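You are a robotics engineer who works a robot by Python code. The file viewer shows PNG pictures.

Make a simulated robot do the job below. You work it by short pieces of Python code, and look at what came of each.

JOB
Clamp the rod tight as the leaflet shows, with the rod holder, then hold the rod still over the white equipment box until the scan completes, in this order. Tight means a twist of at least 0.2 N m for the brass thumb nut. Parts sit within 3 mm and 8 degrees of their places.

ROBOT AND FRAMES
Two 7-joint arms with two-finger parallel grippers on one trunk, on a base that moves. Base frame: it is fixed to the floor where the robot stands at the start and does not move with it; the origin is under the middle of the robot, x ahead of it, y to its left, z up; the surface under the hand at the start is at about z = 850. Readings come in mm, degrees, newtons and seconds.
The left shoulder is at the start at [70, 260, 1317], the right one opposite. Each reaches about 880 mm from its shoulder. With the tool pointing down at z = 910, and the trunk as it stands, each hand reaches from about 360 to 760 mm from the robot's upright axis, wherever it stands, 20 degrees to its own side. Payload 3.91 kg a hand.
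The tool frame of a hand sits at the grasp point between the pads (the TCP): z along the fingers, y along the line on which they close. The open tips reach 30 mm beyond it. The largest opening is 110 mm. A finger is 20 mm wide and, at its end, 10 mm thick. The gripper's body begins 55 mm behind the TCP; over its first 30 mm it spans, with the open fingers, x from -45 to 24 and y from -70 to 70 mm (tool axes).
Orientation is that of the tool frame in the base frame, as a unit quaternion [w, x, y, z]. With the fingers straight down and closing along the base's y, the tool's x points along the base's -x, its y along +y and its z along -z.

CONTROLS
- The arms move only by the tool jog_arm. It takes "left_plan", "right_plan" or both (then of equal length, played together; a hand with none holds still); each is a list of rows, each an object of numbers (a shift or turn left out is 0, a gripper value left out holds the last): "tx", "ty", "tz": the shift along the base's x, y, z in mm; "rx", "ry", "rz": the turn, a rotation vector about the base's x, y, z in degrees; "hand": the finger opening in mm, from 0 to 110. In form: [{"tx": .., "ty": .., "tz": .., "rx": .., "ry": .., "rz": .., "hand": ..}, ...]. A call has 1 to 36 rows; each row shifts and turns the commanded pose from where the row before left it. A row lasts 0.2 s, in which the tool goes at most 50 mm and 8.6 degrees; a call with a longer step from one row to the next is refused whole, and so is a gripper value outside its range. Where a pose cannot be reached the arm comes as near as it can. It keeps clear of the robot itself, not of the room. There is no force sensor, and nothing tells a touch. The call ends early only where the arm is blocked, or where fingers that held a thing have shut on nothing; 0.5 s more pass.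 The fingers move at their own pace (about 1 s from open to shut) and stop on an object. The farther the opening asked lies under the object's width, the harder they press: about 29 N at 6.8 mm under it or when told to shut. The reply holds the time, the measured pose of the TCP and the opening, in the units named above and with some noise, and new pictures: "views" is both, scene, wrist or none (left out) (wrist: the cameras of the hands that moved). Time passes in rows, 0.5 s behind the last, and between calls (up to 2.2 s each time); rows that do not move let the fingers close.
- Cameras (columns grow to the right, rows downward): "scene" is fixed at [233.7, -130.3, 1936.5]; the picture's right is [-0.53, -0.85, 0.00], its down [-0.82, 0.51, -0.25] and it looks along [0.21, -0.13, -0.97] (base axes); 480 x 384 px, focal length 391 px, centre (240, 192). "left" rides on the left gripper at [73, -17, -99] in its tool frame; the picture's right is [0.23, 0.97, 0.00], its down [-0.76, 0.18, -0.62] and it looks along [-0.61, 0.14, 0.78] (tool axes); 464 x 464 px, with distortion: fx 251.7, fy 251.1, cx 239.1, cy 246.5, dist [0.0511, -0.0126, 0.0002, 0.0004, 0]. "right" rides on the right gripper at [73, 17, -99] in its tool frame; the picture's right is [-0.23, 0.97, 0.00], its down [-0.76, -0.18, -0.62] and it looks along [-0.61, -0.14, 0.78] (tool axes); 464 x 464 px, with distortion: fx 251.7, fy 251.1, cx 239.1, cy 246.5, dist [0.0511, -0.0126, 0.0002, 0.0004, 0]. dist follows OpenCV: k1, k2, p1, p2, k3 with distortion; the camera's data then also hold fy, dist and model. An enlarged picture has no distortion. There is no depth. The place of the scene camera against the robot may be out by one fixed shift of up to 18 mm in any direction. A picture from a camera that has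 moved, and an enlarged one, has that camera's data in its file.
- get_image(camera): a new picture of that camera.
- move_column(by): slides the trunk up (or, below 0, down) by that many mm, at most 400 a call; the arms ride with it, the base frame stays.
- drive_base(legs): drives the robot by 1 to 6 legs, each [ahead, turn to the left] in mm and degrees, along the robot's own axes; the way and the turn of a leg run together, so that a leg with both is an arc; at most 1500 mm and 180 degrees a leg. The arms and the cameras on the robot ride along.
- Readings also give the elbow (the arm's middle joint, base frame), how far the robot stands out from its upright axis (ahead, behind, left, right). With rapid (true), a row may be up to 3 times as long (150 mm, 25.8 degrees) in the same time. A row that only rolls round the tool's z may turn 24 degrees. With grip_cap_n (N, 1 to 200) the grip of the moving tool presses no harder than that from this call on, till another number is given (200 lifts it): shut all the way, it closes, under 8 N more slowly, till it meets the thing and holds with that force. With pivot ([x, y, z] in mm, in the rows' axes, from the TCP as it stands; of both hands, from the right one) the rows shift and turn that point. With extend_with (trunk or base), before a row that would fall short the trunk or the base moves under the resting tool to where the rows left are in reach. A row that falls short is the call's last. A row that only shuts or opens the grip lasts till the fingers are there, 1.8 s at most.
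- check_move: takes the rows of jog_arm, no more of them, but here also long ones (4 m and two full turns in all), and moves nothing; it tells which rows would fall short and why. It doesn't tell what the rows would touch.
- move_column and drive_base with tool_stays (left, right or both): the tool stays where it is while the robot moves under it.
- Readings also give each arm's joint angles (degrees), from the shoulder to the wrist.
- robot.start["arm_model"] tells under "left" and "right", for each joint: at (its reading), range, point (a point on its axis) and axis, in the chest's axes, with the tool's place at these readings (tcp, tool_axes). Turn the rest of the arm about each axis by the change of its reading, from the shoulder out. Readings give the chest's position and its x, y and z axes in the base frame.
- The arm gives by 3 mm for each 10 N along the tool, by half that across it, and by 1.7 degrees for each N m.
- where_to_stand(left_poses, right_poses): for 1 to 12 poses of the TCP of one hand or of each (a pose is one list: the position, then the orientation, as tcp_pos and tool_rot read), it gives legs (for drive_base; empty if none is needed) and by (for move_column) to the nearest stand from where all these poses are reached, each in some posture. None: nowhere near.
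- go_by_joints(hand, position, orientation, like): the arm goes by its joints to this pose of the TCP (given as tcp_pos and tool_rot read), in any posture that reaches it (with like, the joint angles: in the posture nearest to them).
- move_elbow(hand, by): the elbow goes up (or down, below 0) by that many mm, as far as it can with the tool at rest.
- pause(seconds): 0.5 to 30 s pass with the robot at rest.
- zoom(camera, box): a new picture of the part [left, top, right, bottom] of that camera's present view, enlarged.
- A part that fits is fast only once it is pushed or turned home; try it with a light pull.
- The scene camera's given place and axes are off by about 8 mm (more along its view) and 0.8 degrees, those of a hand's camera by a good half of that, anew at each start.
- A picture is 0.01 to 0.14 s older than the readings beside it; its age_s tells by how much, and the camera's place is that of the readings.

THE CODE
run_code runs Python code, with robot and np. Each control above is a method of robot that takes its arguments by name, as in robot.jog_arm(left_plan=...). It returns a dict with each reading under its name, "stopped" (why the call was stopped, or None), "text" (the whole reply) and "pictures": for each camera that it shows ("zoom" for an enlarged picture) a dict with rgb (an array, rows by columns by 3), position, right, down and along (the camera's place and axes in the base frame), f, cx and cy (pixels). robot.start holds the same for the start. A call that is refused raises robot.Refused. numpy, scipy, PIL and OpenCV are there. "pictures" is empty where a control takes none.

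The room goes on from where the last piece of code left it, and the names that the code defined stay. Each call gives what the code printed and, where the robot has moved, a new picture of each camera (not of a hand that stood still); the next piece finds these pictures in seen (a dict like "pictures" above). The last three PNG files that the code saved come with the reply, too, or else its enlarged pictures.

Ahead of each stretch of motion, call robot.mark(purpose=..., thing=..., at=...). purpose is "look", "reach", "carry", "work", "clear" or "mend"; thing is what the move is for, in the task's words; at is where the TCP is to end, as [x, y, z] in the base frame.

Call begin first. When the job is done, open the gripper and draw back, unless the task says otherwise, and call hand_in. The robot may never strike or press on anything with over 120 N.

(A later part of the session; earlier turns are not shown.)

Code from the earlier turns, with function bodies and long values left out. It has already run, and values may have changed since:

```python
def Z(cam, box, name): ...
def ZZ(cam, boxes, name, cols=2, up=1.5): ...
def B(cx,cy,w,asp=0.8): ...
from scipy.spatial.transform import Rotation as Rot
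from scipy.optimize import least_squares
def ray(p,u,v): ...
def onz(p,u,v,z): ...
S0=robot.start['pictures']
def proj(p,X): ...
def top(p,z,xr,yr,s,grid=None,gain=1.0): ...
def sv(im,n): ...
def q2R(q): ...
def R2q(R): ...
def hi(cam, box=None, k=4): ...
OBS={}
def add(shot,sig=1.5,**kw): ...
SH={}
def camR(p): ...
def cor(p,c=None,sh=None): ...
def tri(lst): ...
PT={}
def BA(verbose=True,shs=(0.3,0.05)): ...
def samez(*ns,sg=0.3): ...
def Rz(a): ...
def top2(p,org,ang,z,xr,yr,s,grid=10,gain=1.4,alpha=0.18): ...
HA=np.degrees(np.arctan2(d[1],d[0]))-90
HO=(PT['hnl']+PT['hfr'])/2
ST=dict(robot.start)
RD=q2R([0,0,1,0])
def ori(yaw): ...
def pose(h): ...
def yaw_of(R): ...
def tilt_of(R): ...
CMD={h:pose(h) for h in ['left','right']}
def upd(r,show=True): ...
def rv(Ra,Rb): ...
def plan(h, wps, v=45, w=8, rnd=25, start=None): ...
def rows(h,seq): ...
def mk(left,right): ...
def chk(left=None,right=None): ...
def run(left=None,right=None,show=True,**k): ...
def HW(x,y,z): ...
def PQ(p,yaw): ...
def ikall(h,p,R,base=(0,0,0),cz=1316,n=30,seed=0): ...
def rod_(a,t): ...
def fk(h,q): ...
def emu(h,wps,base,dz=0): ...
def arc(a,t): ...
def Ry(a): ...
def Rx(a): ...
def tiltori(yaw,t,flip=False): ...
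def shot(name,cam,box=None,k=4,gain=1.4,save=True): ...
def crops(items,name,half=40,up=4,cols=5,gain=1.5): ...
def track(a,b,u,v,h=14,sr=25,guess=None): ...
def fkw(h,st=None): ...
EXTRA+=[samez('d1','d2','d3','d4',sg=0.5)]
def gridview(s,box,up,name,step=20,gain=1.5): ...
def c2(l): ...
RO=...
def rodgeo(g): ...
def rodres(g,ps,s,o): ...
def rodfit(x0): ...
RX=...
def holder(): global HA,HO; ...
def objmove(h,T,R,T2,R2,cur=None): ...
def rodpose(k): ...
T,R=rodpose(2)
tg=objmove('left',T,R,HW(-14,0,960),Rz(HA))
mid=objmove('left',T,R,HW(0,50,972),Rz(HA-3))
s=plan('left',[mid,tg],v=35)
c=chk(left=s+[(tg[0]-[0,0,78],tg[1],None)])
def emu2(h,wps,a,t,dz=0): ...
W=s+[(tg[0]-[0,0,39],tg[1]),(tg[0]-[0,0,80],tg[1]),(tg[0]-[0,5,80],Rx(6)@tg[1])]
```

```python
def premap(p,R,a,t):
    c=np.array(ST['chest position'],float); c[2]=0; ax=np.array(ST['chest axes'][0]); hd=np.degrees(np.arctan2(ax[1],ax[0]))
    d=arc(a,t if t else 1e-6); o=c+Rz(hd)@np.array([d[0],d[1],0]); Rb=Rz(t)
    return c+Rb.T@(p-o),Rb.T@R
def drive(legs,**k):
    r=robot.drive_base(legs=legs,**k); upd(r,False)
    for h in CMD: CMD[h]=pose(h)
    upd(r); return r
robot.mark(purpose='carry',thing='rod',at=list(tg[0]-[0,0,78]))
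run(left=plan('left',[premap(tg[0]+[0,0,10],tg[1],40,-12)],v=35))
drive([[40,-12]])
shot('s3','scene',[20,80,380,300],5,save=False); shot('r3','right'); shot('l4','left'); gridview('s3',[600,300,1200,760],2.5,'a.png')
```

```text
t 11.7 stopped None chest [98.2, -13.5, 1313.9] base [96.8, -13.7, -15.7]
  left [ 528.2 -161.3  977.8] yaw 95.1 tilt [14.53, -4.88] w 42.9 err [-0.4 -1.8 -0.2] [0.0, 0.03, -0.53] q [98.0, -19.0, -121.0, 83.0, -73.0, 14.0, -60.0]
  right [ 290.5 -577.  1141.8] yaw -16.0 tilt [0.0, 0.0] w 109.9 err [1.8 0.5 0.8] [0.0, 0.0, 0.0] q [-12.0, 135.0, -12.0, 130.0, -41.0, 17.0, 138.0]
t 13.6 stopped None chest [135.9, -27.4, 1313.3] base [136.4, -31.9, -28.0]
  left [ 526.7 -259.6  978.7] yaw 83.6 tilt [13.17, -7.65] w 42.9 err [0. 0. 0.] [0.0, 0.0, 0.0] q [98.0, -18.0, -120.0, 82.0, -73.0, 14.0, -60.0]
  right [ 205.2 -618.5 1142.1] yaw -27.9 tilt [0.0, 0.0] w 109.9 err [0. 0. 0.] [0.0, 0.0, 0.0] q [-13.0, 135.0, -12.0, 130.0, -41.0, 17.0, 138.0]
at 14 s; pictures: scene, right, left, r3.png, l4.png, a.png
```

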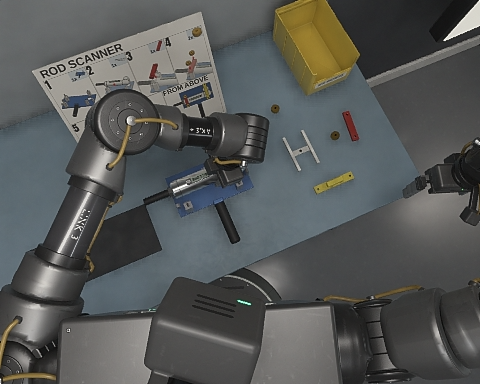

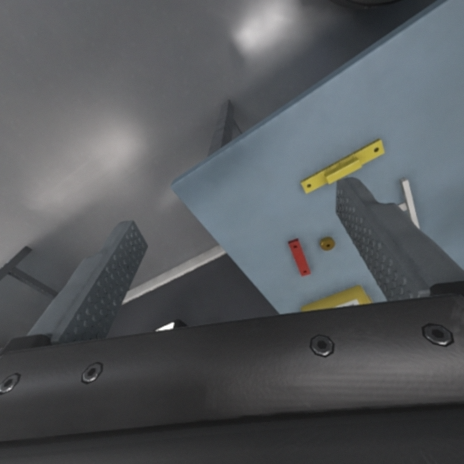

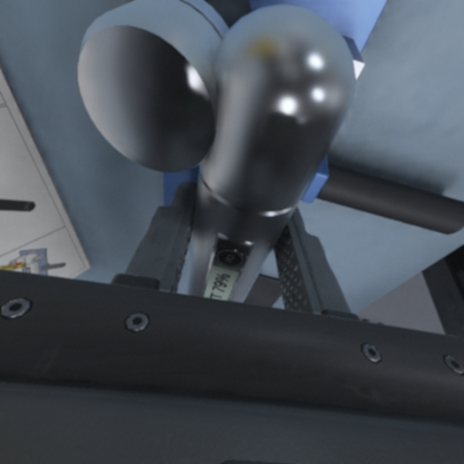

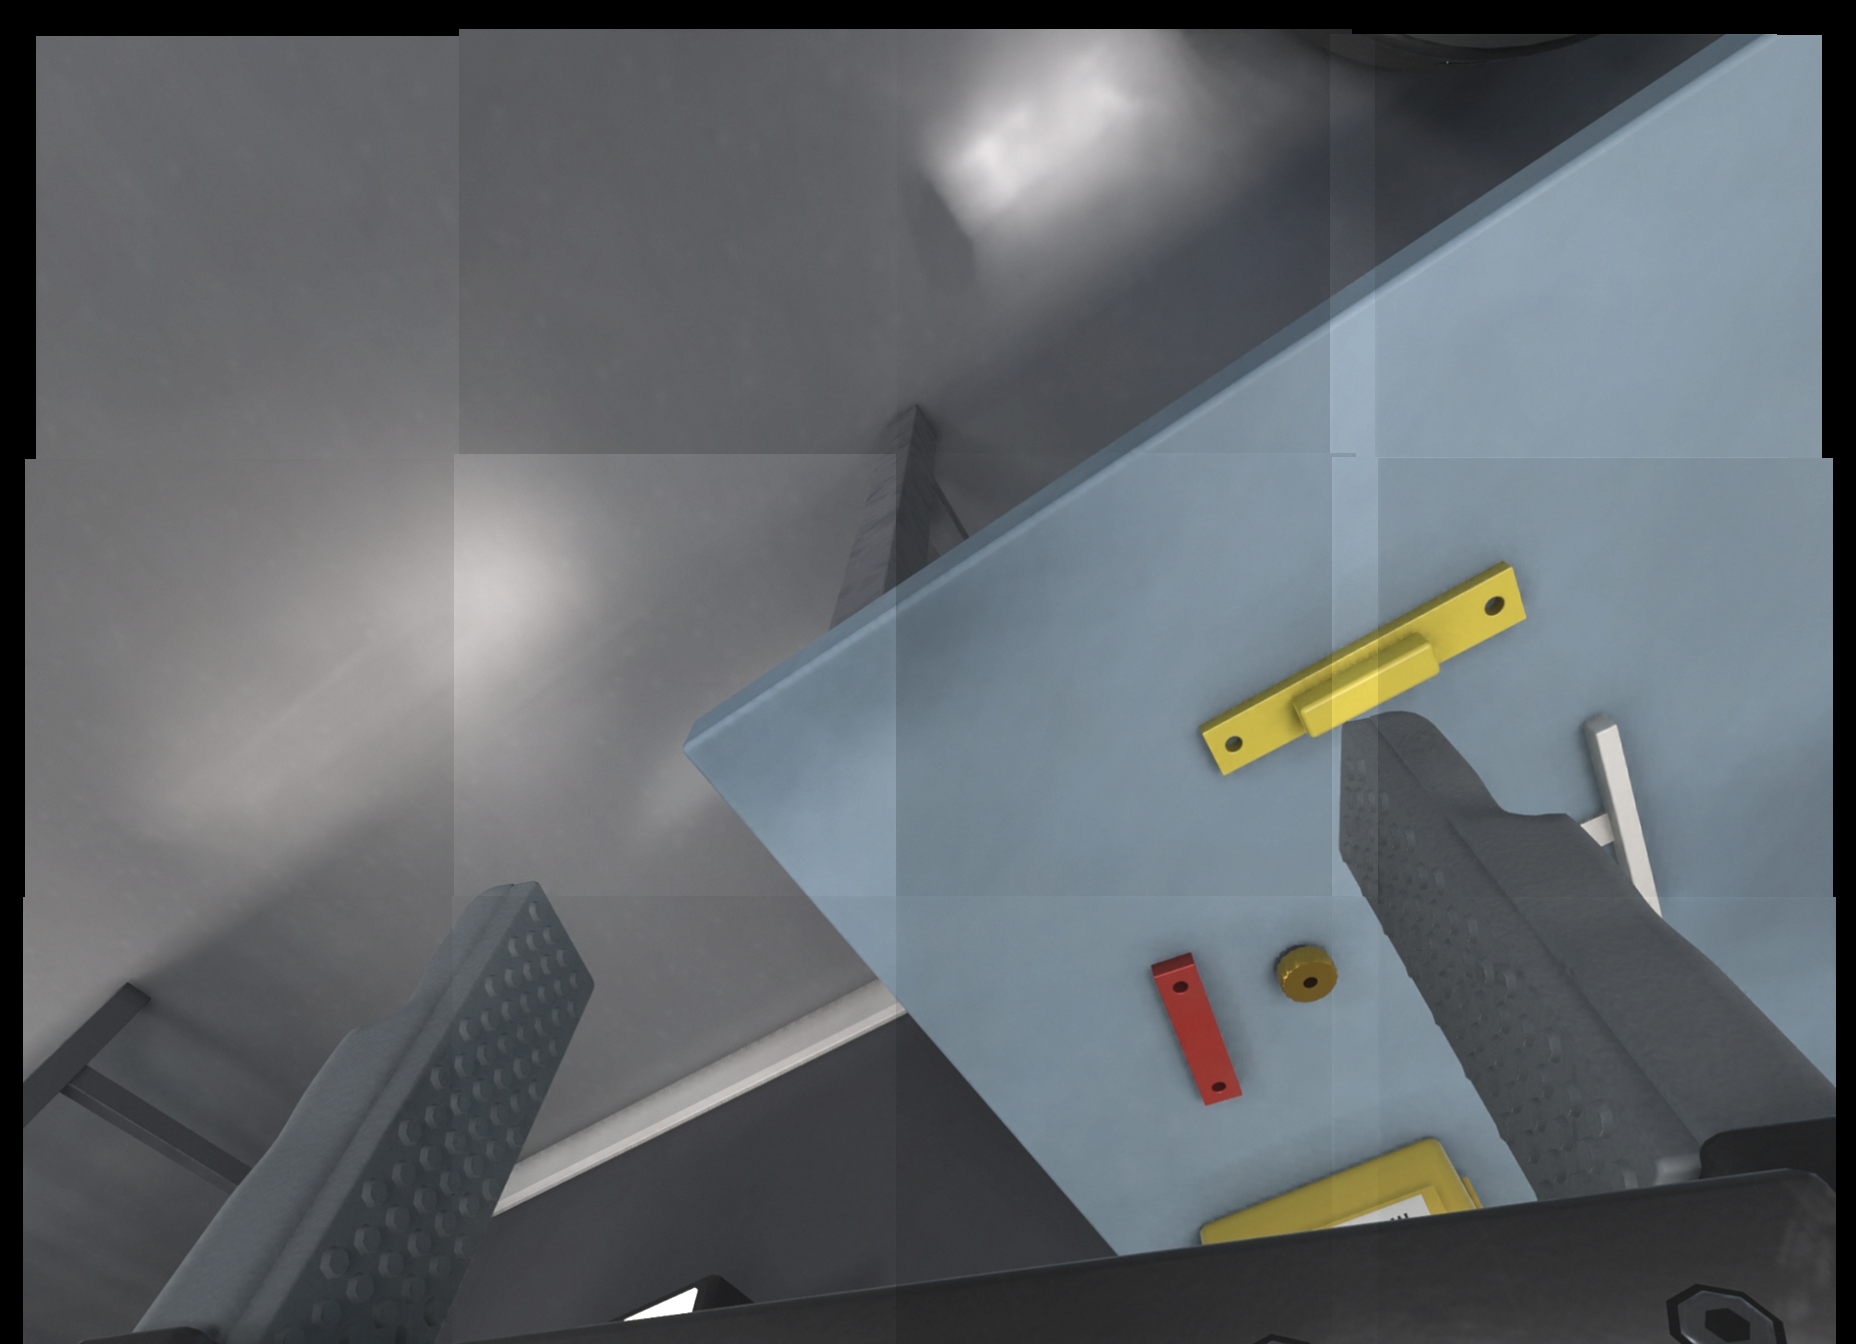

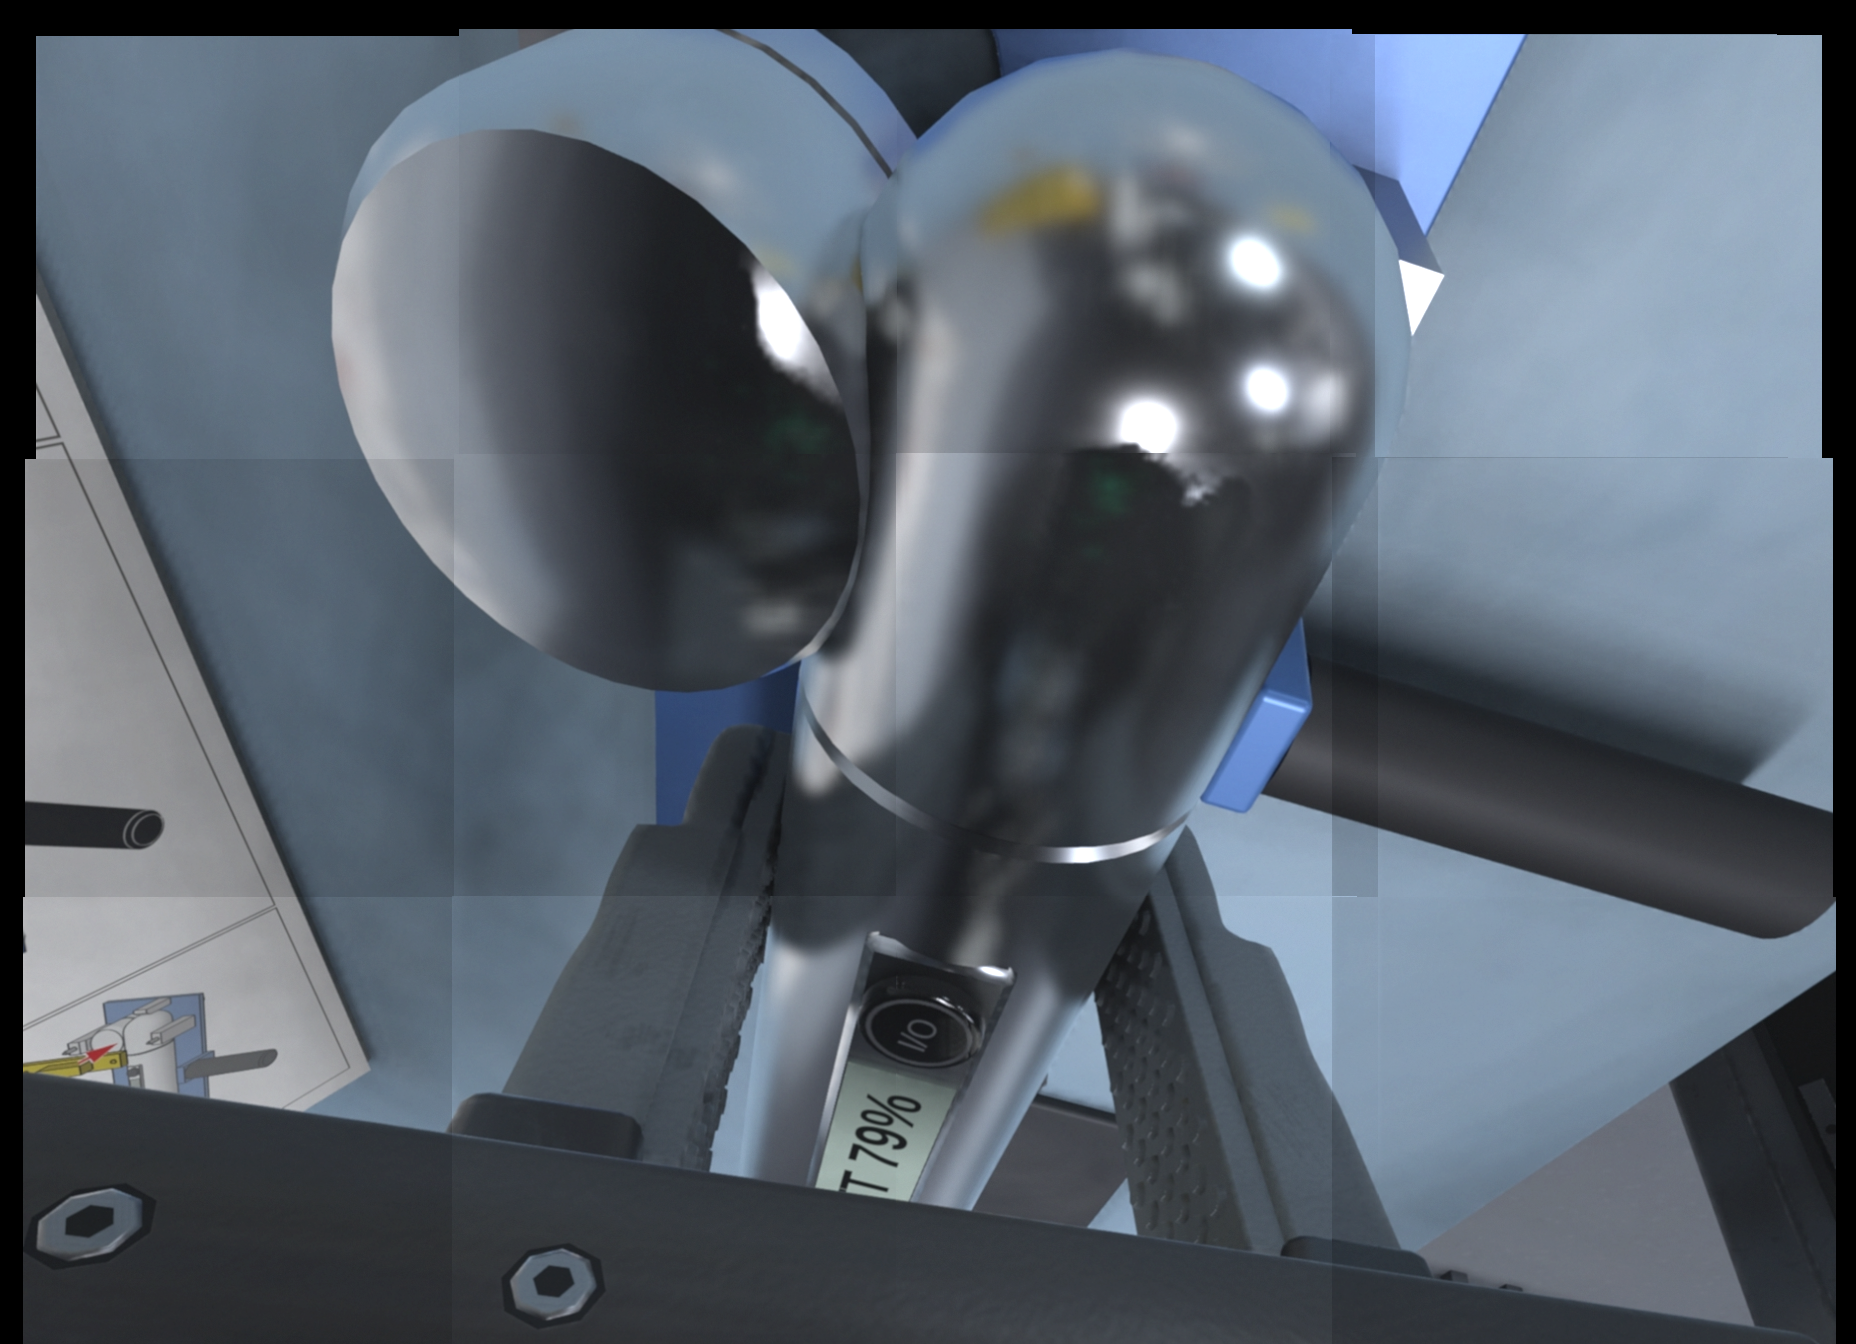

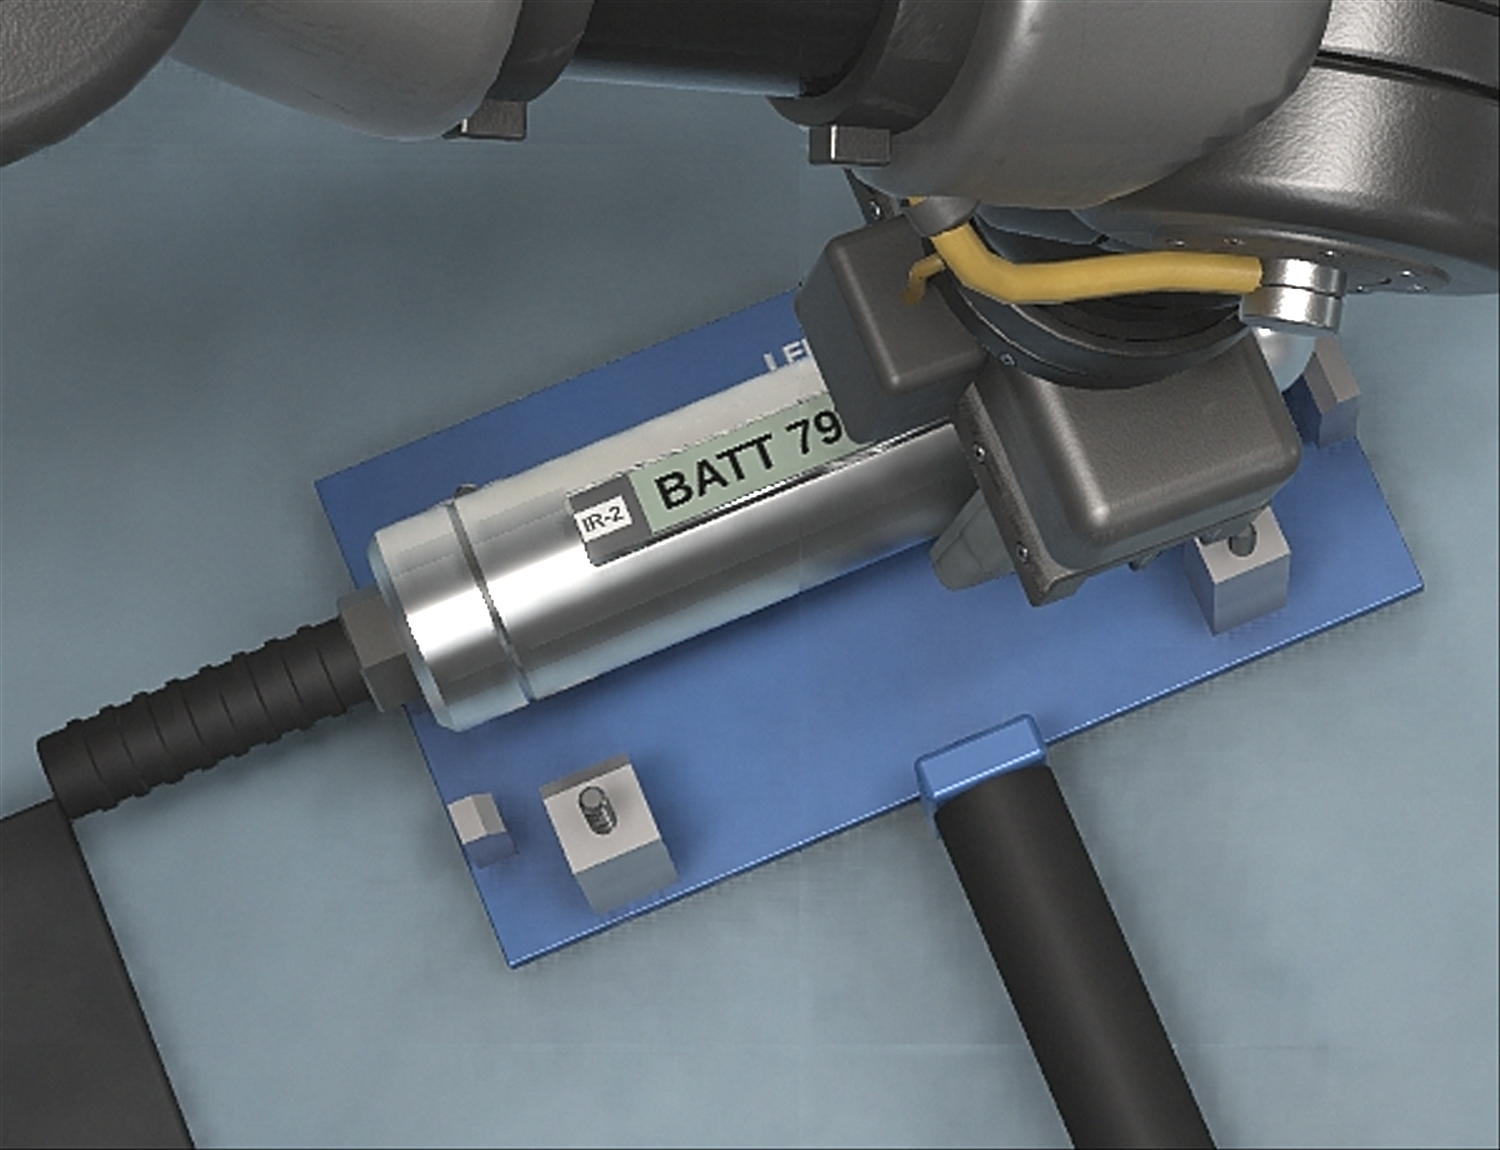

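```python
def c3(l): return [(600+u/2.5,300+v/2.5) for u,v in l]
add('r3',1.2,yl=(1494.5,605.5),yr=(1234,744),n2=(1310.5,982),rn=(1180.5,986.5),rf=(1219,1086.5),Hnl=(1608,729))
add('l4',2,leafl=(370,1070),pt=(1444,275),pb=(1400,180))
add('s0',1,pt=c3([(1290,553)])[0],pb=c3([(1287,606)])[0],hnl=c3([(511,963)])[0],hnr=c3([(1423,584)])[0],hfl=c3([(316,483)])[0])
EXTRA+=[samez('hnl','pb')]
BA(shs=(1.0,0.1)); holder()
SH['s1']=SH['s2']=SH['s3']=SH['s0']
RO['l4']=(3,RO['l3'][1])
RO['s3']=(3,dict(pts=dict(ir=c3([(603,519)])[0],d3=c3([(653,535)])[0],d4=c3([(630,472)])[0]),sph=c3([(1312,350),(1297,380)]),cyl=c3([(535,700),(446,502),(930,540),(810,357)]),lens=[]))
RX=rodfit(np.concatenate([RX,[531,-244,970,0,0,-8]]))
sv(top2(cor('s0'),HO,HA,HO[2],(-70,70),(-120,120),6),'a.png')
```

```text
l0 rms 0.8 [] [0.11, 0.04, 0.3, 0.0, 0.02, 0.03]
l1 rms 0.3 [] [0.5, 0.98, 0.39, -0.03, 0.01, 0.0]
l3 rms 0.4 [] [-1.01, -1.07, -0.29, 0.04, -0.03, -0.02]
l4 rms 0.2 [] [0.28, 0.16, -0.25, -0.01, 0.0, 0.0]
r0 rms 0.4 [] [0.64, -0.16, 0.28, 0.03, 0.04, 0.01]
r2 rms 0.3 [] [-0.12, 0.13, -0.25, -0.0, 0.02, -0.04]
r3 rms 0.3 [] [-0.29, -0.05, 0.18, -0.01, -0.04, 0.0]
s0 rms 0.6 [('Hnr', [0.2, 2.7])] [0.06, -0.05, 0.05, 0.01, 0.01, -0.01]
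scene [8.49, -7.62, 12.63, 0.53, 0.49, -0.54] [5.74, 6.83, 3.99, 0.36, 0.29, 0.19]
left [-0.29, 1.2, 2.28, -0.01, -0.0, 0.2] [1.38, 1.81, 2.23, 0.22, 0.18, 0.2]
right [1.89, -0.68, 3.77, 0.19, 0.21, -0.36] [2.18, 2.35, 2.44, 0.25, 0.22, 0.2]
H [ 491.9 -520.6  856.8] [2.2 2.  3. ]
Hfl [ 550.3 -498.8  864.3] [2.1 2.  2.6]
Hfr [ 541.6 -558.2  864.3] [2.2 2.1 2.6]
Hnl [ 442.6 -482.7  864.3] [1.9 1.9 2.6]
Hnr [ 433.5 -542.   864.3] [2.  2.  2.6]
d1 [523.9  73.9 904.8] [1.3 1.1 2.6]
d2 [510.7  75.9 905.2] [1.3 1.1 2.5]
d3 [519.5 131.4 905.3] [1.3 1.2 2.6]
d4 [532.9 129.8 905.1] [1.4 1.3 2.6]
hfl [ 621.7 -143.6  860.7] [1.5 1.4 2.3]
hfr [ 590.4 -362.6  860.6] [1.8 1.8 2.3]
hnl [ 500.7 -126.5  860.7] [1.3 1.3 2.3]
hnr [ 470.2 -345.8  860.6] [1.5 1.6 2.3]
io [515.5  63.2 906.8] [1.3 1.1 2.6]
ir [527.3 137.9 905.7] [1.4 1.4 2.7]
leaf [ 711.2 -400.3  854.6] [2.5 2.  2.7]
leafl [768.1  15.  861.7] [1.9 1.7 3. ]
mfl [635.7 277.4 858.8] [2.  2.  2.9]
mfr [587.3 -59.2 858.8] [1.7 1.3 2.9]
mnr [450.3 -39.4 858.8] [1.3 1.2 2.9]
n1 [ 641.1 -528.5  868.3] [2.5 2.2 2.9]
n2 [ 477.3 -632.   868.3] [2.3 2.3 2.9]
pb [ 481.8 -316.5  860.7] [1.4 1.5 2.3]
pt [ 481.7 -316.4  903.9] [1.4 1.5 2.5]
rf [ 513.9 -702.2  862.2] [2.7 2.8 3.5]
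rn [ 444.8 -681.3  862.8] [2.6 2.7 3.6]
sn [ 506.5 -159.3  927.3] [1.6 1.5 2.7]
yl [ 369.1 -496.7  861.1] [1.9 1.8 2.9]
yr [ 354.3 -597.6  861.1] [2.1 2.2 3.3]
-8.044955992683043 [ 545.7 -244.6  860.7]
geo [ 22.   22.4 -10.3  45.7   6.8 -22.5  24.8  53.6  35.8 -70.9  15.9  19.9]
s0 [-0.4 -1.1  0.3  0.1 -0.1  0.5  0.5 -0.5  0.3 -0.7  0.5  0.6 -0.  -0.6 -0.2 -1.1  0.3 -1.8 -1.6  0.3 -0.  -0.  -0.1]
l0 [-0.4  0.9  1.5 -0.5  0.7 -0.4 -2.6 -0.4  0.3  1.   0.9  0.4 -0.7  1.4  2.3]
l1 [-0.4  0.9 -0.1  0.7  0.  -0.3  0.9 -1.3  0.6 -0.2 -0.6  0.6  1.5  1.3 -1.7 -1.1 -0.3 -4.3  0.8 -0.2  0.4  1.1 -0.5  0.   0.5]
l2 [-1.   2.4  2.2  0.1  0.4 -1.3 -3.1 -4.  -0.2  5.4  2.3  4.5 -0.4  1.5 -2.5 -3.6 -0.  -3.9  0.2 -0.1 -0.2  0.2  1.6 -0.2 -0.8 -0.1  1.7  1.3]
s1 [ 0.4 -3.6 -0.1 -0.8 -1.2]
l3 [ 0.3 -0.2 -2.3  3.9  9.  -5.8 -1.1  6.6  1.  -1.5 -0.3  0.8  1.  -2.4  0.7  1.5 -0.5  0.2  0.1 -0.1  0.  -0.4  0.9 -0.8 -0.2 -2.5]
s2 [-0.5 -0.1 -0.5 -0.1  0.5  1.7  0.   0.1 -0.9 -1.  -0.3 -0.5  0.6  0.  -0.9]
l4 [ 1.2 -1.  -3.2  2.9  8.  -6.7 -1.9  6.   0.5 -1.8 -0.7  0.2  0.1 -1.9  1.8  5.7  0.2  0.4 -0.1 -0.4 -0.3 -0.7  0.7 -0.3  0.9 -1.3]
s3 [-0.3 -0.7 -0.4 -1.1 -1.4  0.3  2.   3.9 -0.1 -0.1  2.  -2.1]
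0 [518.9  85.3 882.7] yaw,pitch,roll [-9.   0.3  0.3]
1 [521.3 101.3 883.7] yaw,pitch,roll [-6.8 -0.2  0.7]
2 [630.6 -58.9 972.2] yaw,pitch,roll [-25.4 -13.9   6. ]
3 [ 531.4 -241.8  968.7] yaw,pitch,roll [-7.8 -0.4  0. ]
at 14 s; pictures: a.png
```

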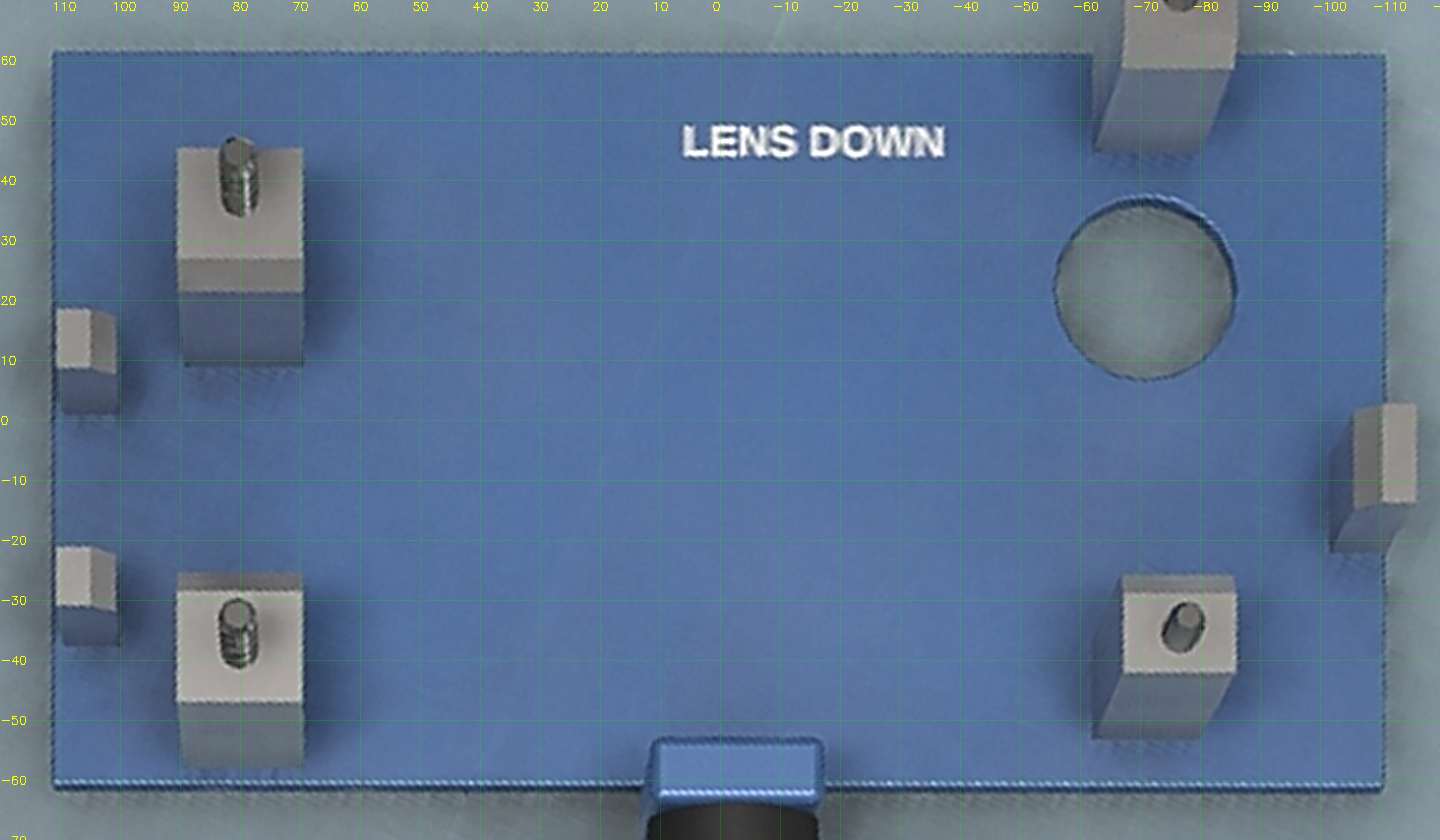

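```python
T,R=rodpose(3)
tg=objmove('left',T,R,HW(-13.6,0.2,913),Rz(HA))
robot.mark(purpose='carry',thing='rod',at=list(tg[0]-[0,0,30]))
run(left=plan('left',[tg],v=22))
shot('s4','scene',[120,130,270,240],6,save=False); shot('l5','left',save=False)
def carry(sa,sb,T,R):
    a=cor(sa);b=cor(sb); Ra=np.stack([a['right'],a['down'],a['along']],1);Rb=np.stack([b['right'],b['down'],b['along']],1)
    return b['position']+Rb@Ra.T@(T-a['position']),Rb@Ra.T@R
def toH(p): 
    q=Rz(HA).T@(p-HO); q[2]=p[2]; return q
T2,R2=carry('l4','l5',T,R); print(toH(T2),Rot.from_matrix(R2).as_euler('ZXY',degrees=True))
SH['s4']=SH['s0']
sv(np.vstack([top2(cor('s4'),HO,HA,T2[2],(-65,45),(-120,130),5),top2(cor('l5'),HO,HA,903,(-75,65),(-120,130),5)]),'a.png')
```

```text
t 14.9 stopped None chest [136.9, -29.0, 1312.1] base [136.4, -31.9, -28.0]
  left [ 527.9 -263.3  922.2] yaw 83.2 tilt [13.63, -7.73] w 42.9 err [ 0.4 -2.9 -0.7] [0.17, 0.07, -0.1] q [92.0, -21.0, -126.0, 76.0, -71.0, 11.0, -63.0]
  right [ 205.4 -619.9 1141.6] yaw -27.9 tilt [0.0, 0.0] w 109.9 err [ 0.2 -1.4 -0.5] [0.0, 0.0, 0.0] q [-13.0, 135.0, -12.0, 130.0, -41.0, 17.0, 138.0]
[-13.2  -0.2 913.4] [-8.3  0.2 -0.1]
at 15 s; pictures: scene, left, a.png
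```

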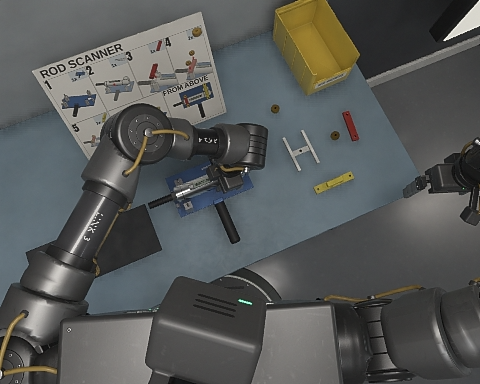

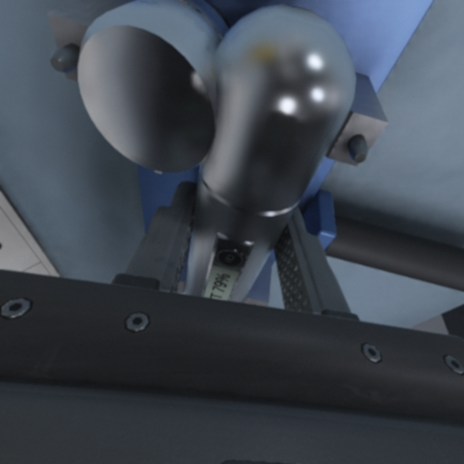

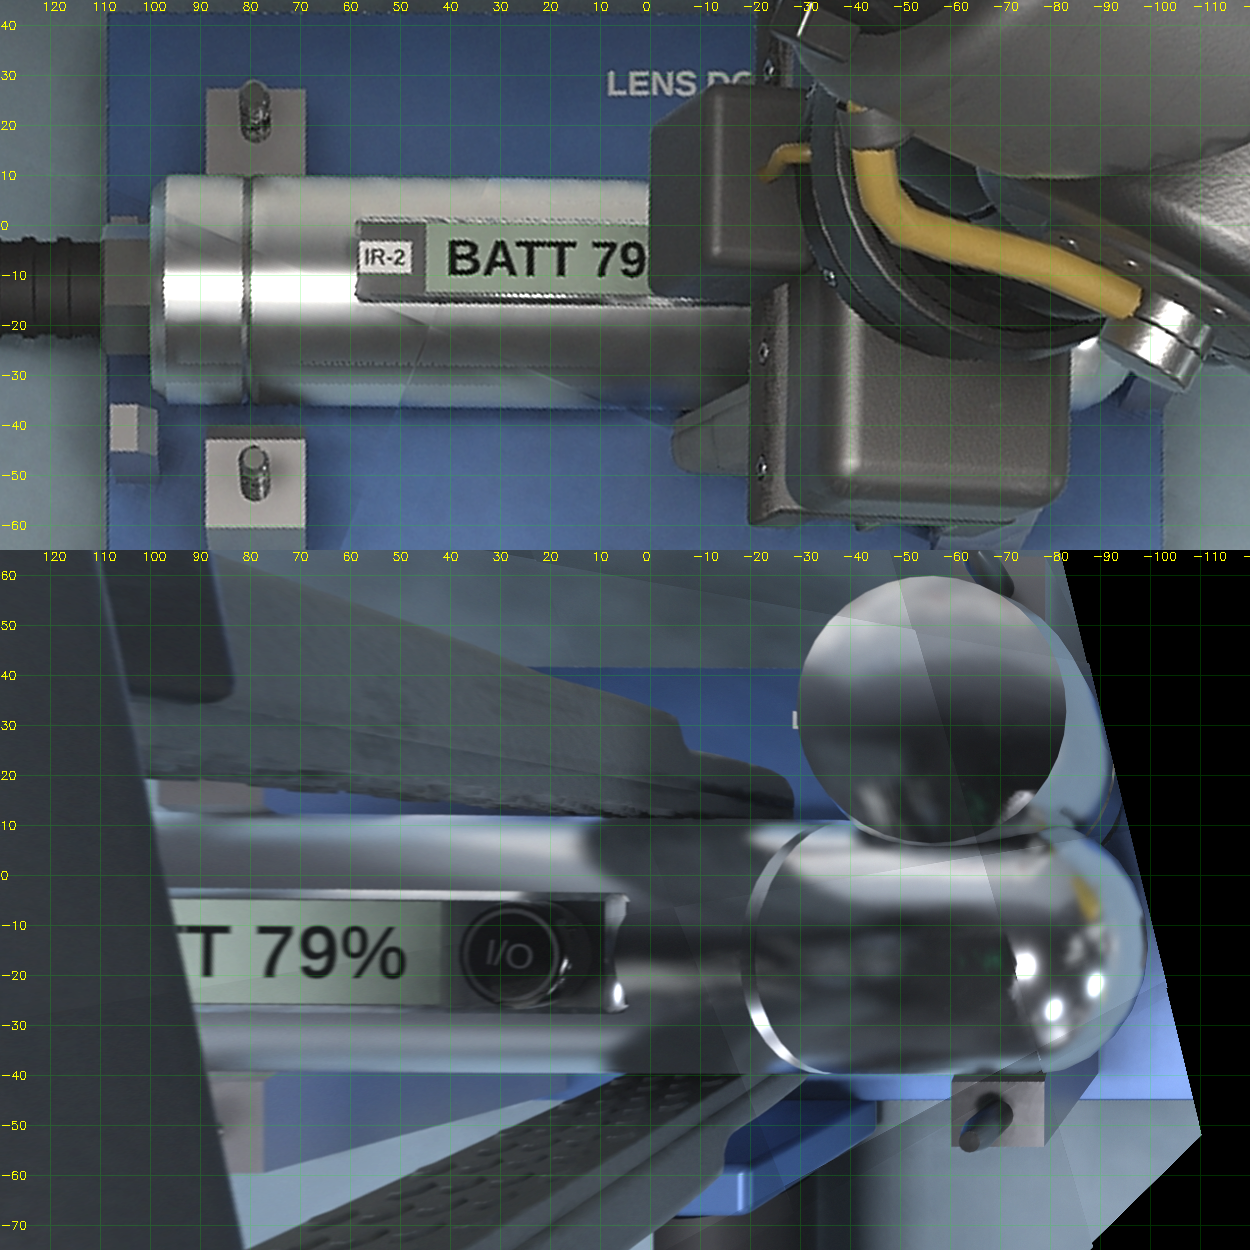

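```python
p,Rh=CMD['left']
run(left=plan('left',[(p+[-0.5,0,-30],)],v=10))
def st(h):
    # settled TCP pose from the hand camera's stated place
    p=robot.get_image(camera=h)['pictures'][h]
    R=camR(p)@(RD.T@camR(S0[h])).T
    return p['position']-R@np.array([73,-17 if h=='left' else 17,-99]),R
shot('s5','scene',[120,130,270,240],6,save=False); shot('l6','left',save=False); SH['s5']=SH['s0']
print(st('left')[0]-CMD['left'][0])
T2,R2=carry('l4','l6',T,R); print(toH(T2),Rot.from_matrix(R2).as_euler('ZXY',degrees=True))
print([np.round(np.array(track('l5','l6',u,v,h=30,sr=25))-[u,v,0],2).tolist() for u,v in [(921,1034),(880,1130)]])
sv(np.vstack([top2(cor('s5'),HO,HA,T2[2],(-75,45),(-120,130),5),top2(cor('l6'),HO,HA,903,(-75,65),(-120,130),5)]),'a.png')
```

```text
t 16.3 stopped None chest [136.4, -28.8, 1312.1] base [136.4, -31.9, -28.0]
  left [ 526.  -263.   892.8] yaw 83.3 tilt [13.21, -7.93] w 42.9 err [-1.  -2.6 -0.1] [-0.26, -0.15, -0.07] q [88.0, -22.0, -128.0, 73.0, -69.0, 10.0, -64.0]
  right [ 205.  -619.7 1141.7] yaw -27.9 tilt [0.0, 0.0] w 109.9 err [-0.2 -1.2 -0.4] [0.0, 0.0, 0.0] q [-13.0, 135.0, -12.0, 130.0, -41.0, 17.0, 138.0]
[-0.1 -3.7  0.9]
[-13.6  -1.5 883.5] [-8.1 -0.2 -0.4]
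[[-0.49, 0.86, 0.95], [-0.02, -0.32, 0.98]]
at 16 s; pictures: scene, left, a.png
```

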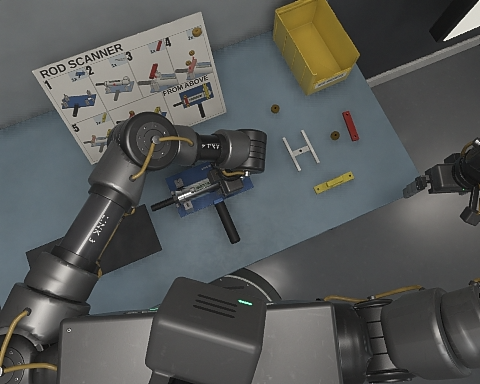

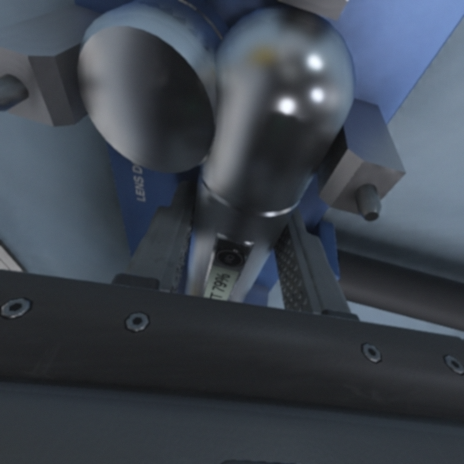

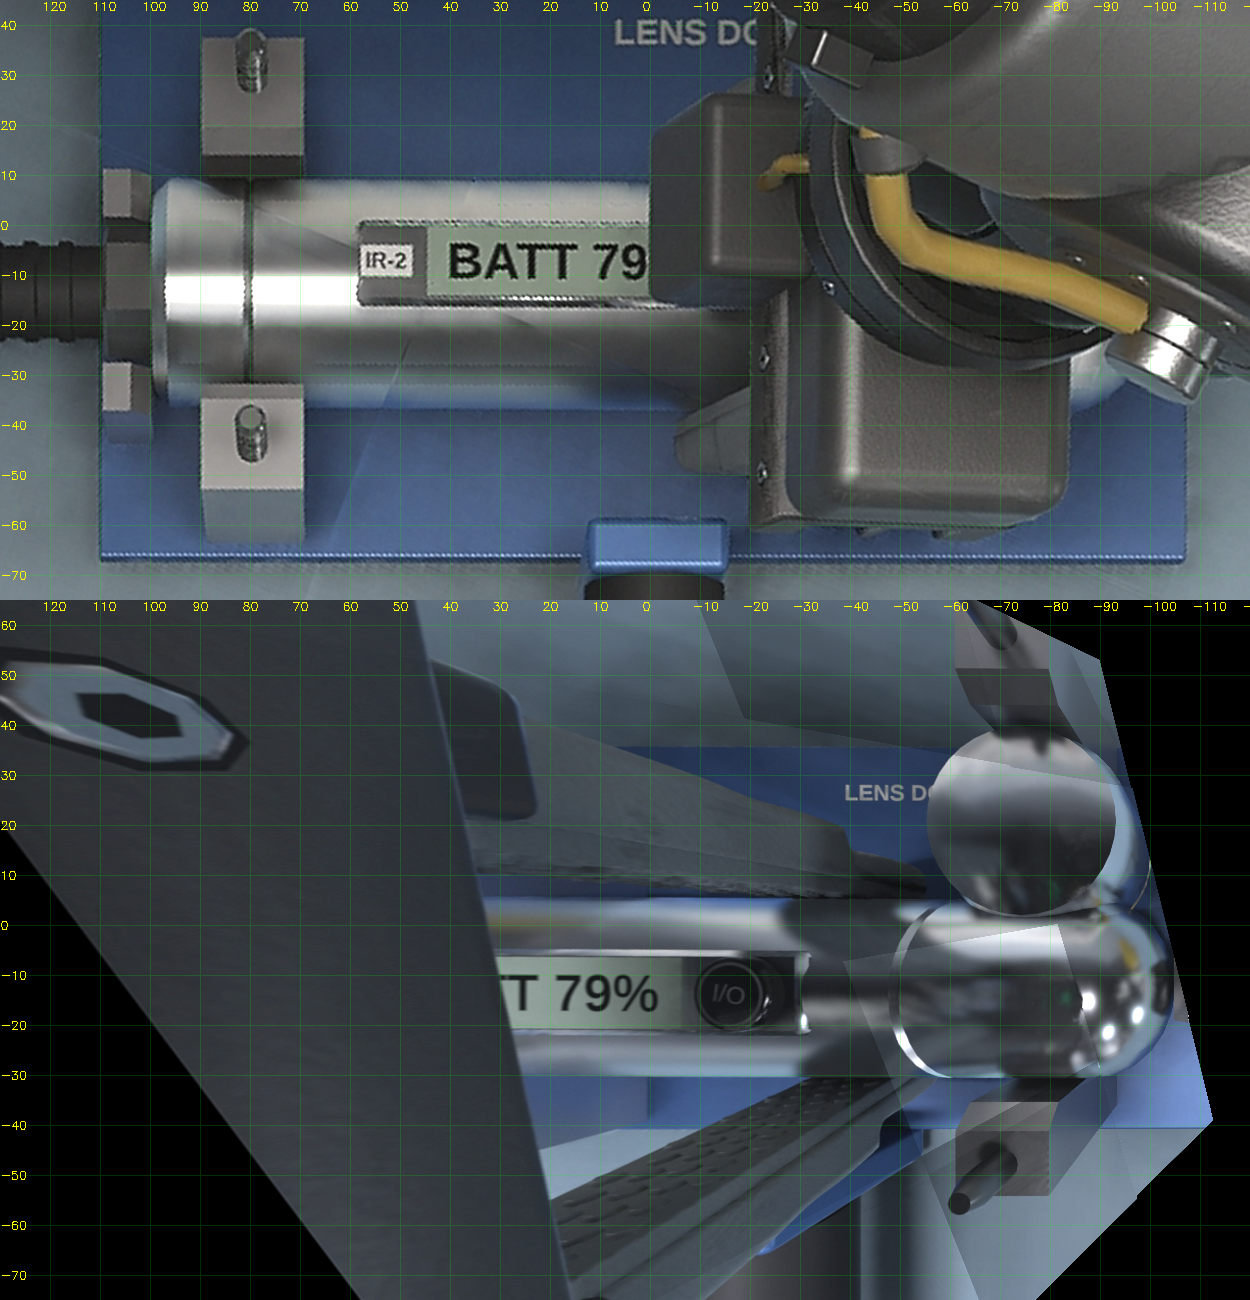

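```python
p,Rh=CMD['left']
RT=tiltori(HA-90,45)
sL=[(p,Rh,56)]+plan('left',[(p-Rh[:,2]*65+[0,8,0],Rh),(HW(-14,110,1010),ori(HA+180)),(HW(-14,200,975),Rz(-25)@tiltori(HA-90,35)),(HW(-14,210,935),RT)])
print(len(sL)); chk(left=sL)
chk(left=sL[::2]+[(HW(-14,180,894),RT,None)])
BASE=(136,-28,-28)
for p_,R_ in [((479,-692,950),ori(163)),((479,-692,950),ori(-17)),(HW(-14,80,935),ori(172)),(HW(-14,80,935),ori(-8)),((641,-528,885),ori(150)),((361,-547,895),ori(82))]:
    print(p_,yaw_of(R_))
    for q,e in ikall('right',p_,R_,BASE,n=30)[::2]: print('   ',q,e)
```

```text
28
every row is in reach
every row is in reach
(479, -692, 950) 163.0
    [  42.4   16.7   -8.4   65.7   46.8 -115.   119.9] [ 263.3 -508.3 1068.3]
    [ 77.2  36.3 -82.5  49.9 -83.2  -7.7 -88.5] [ 261.4 -614.4 1248.4]
    [  90.4   35.3 -119.1   59.7  -64.7   14.4  -73.5] [ 269.8 -616.3 1303.5]
(479, -692, 950) -17.0
    [ 76.8  36.2 -81.5  49.6 -83.6  -8.5  91.1] [ 261.5 -614.  1247. ]
    [ 79.5  36.5 -89.4  51.7 -80.4  -3.1  93.9] [ 261.9 -615.9 1257.9]
    [  94.2    0.2  129.1   63.    55.7   20.5 -169.2] [ 398.1 -490.5 1324.2]
[ 543.1 -163.4  935. ] 172.0
    [ 78.3 -10.8 -98.5  82.7 -82.3 -10.6 -16.3] [ 438.8 -368.6 1237.6]
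    [  82.1  -11.5 -104.1   84.2  -76.8   -6.5  -14.1] [ 443.1 -366.6 1258.4]
    [  85.2  -12.4 -108.8   85.3  -71.9   -3.2  -12. ] [ 446.2 -362.8 1276.2]
    [  88.5  -13.5 -113.5   86.5  -66.8   -0.1   -9.7] [ 448.8 -357.1 1294.2]
[ 543.1 -163.4  935. ] -8.0
    [ 77.4 -10.7 -97.2  82.4 -83.5 -11.6 163.2] [ 437.7 -368.7 1232.8]
    [  79.9  -11.1 -101.    83.4  -79.9   -8.8  164.6] [ 440.8 -368.1 1246.6]
    [  84.5  -12.1 -107.7   85.   -73.1   -4.   167.4] [ 445.5 -364.  1271.8]
(641, -528, 885) 150.0
    [  62.4    2.6  -15.    18.4  -55.7  -72.4 -118.8] [ 379.9 -462.2 1167.6]
    [  69.5    0.9  -27.     3.9  -55.7  -58.7 -117.3] [ 401.3 -454.  1209.7]
    [  70.2    0.5  -27.6    2.2  -55.1  -57.7 -117.9] [ 403.5 -452.1 1213.8]
    [  78.4   -3.9 -140.4   19.8  -55.2   39.4  -46.1] [ 418.3 -420.9 1217.4]
(361, -547, 895) 82.0
    [ 82.8 -22.6 113.8 106.7  66.2 -13.8  77.4] [ 445.9 -352.1 1258.6]
    [ 85.8 -21.1 119.  107.3  61.7 -12.5  75.9] [ 446.4 -361.3 1274.9]
    [ 99.9  -8.5 146.6 109.4  34.5  -6.3  67.6] [ 425.7 -432.1 1355.4]
at 16 s; pictures: scene
```

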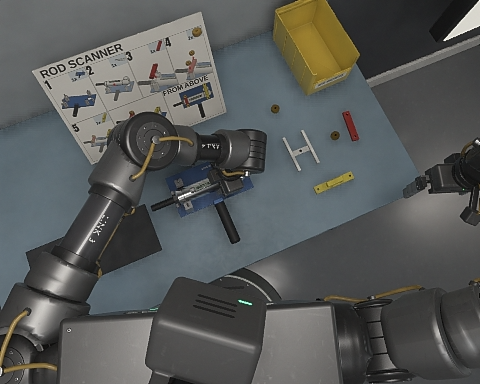

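```python
robot.mark(purpose='clear',thing='rod',at=list(HW(-14,210,935)))
run(left=sL)
shot('s6','scene',[20,80,380,300],5,save=False); shot('l7','left')
SH['s6']=SH['s0']
sv(top2(cor('s6'),HO,HA,883,(-75,65),(-120,130),5),'a.png')
def jpath(h,q1):
    q0=np.array(ST[h+'_joint angles']); A=np.array(ST['chest axes']).T; c=np.array(ST['chest position'])
    for a in np.linspace(0,1,9):
        p,R,pts=fk(h,q0+a*(np.array(q1)-q0)); print(A@p+c,np.round((A@R)[:,2],2).tolist(),A@pts[3]+c)
jpath('right',[92,37,-115,62,-68,14,-73])
chk(right=plan('right',[((479,-692,970),ori(-17)),((479,-692,882),)]))
```

```text
t 22.9 stopped None chest [136.6, -28.6, 1311.6] base [136.4, -31.9, -28.0]
  left [562.  -35.4 934.8] yaw -98.2 tilt [-44.58, 6.54] w 56.4 err [ 0.7 -0.7 -0.2] [-0.05, 0.08, -0.25] q [62.0, 62.0, -103.0, 128.0, -19.0, -16.0, 59.0]
  right [ 205.2 -619.6 1141.7] yaw -27.9 tilt [0.0, 0.0] w 109.9 err [ 0.  -1.1 -0.4] [0.0, 0.0, 0.0] q [-12.0, 135.0, -12.0, 130.0, -41.0, 17.0, 138.0]
[ 205.7 -618.9 1140.3] [0.0, -0.0, -1.0] [  25.5 -572.7 1561. ]
[ 172.5 -673.2 1117.6] [0.14, 0.02, -0.99] [ -52.4 -591.3 1504.7]
[ 154.1 -699.2 1064.4] [0.24, 0.08, -0.97] [ -94.8 -609.  1428. ]
[ 166.8 -700.2  996.7] [0.3, 0.17, -0.94] [ -96.2 -627.1 1347.1]
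[ 210.7 -684.3  935.1] [0.31, 0.27, -0.91] [ -58.4 -644.2 1278.5]
[ 274.9 -663.5  894.9] [0.27, 0.34, -0.9] [  10.1 -657.  1235.8]
[ 346.4 -650.9  883.7] [0.18, 0.34, -0.92] [  96.4 -660.6 1227. ]
[ 417.7 -657.2  906.5] [0.09, 0.24, -0.97] [ 185.3 -650.2 1253.5]
[ 486.  -684.5  971.3] [0.02, 0.03, -1.0] [ 263.2 -621.8 1309.8]
right hand would fall short: row 8, 9, 10, 11 (row 8: joint 1, 2 at its end (1 is at the shoulder); short by 35.0 mm and 1.0 degrees; another posture of the arm reaches the last pose; with extend_with the robot looks for a place from which the rows are in reach)
at 23 s; pictures: scene, left, l7.png, a.png
```

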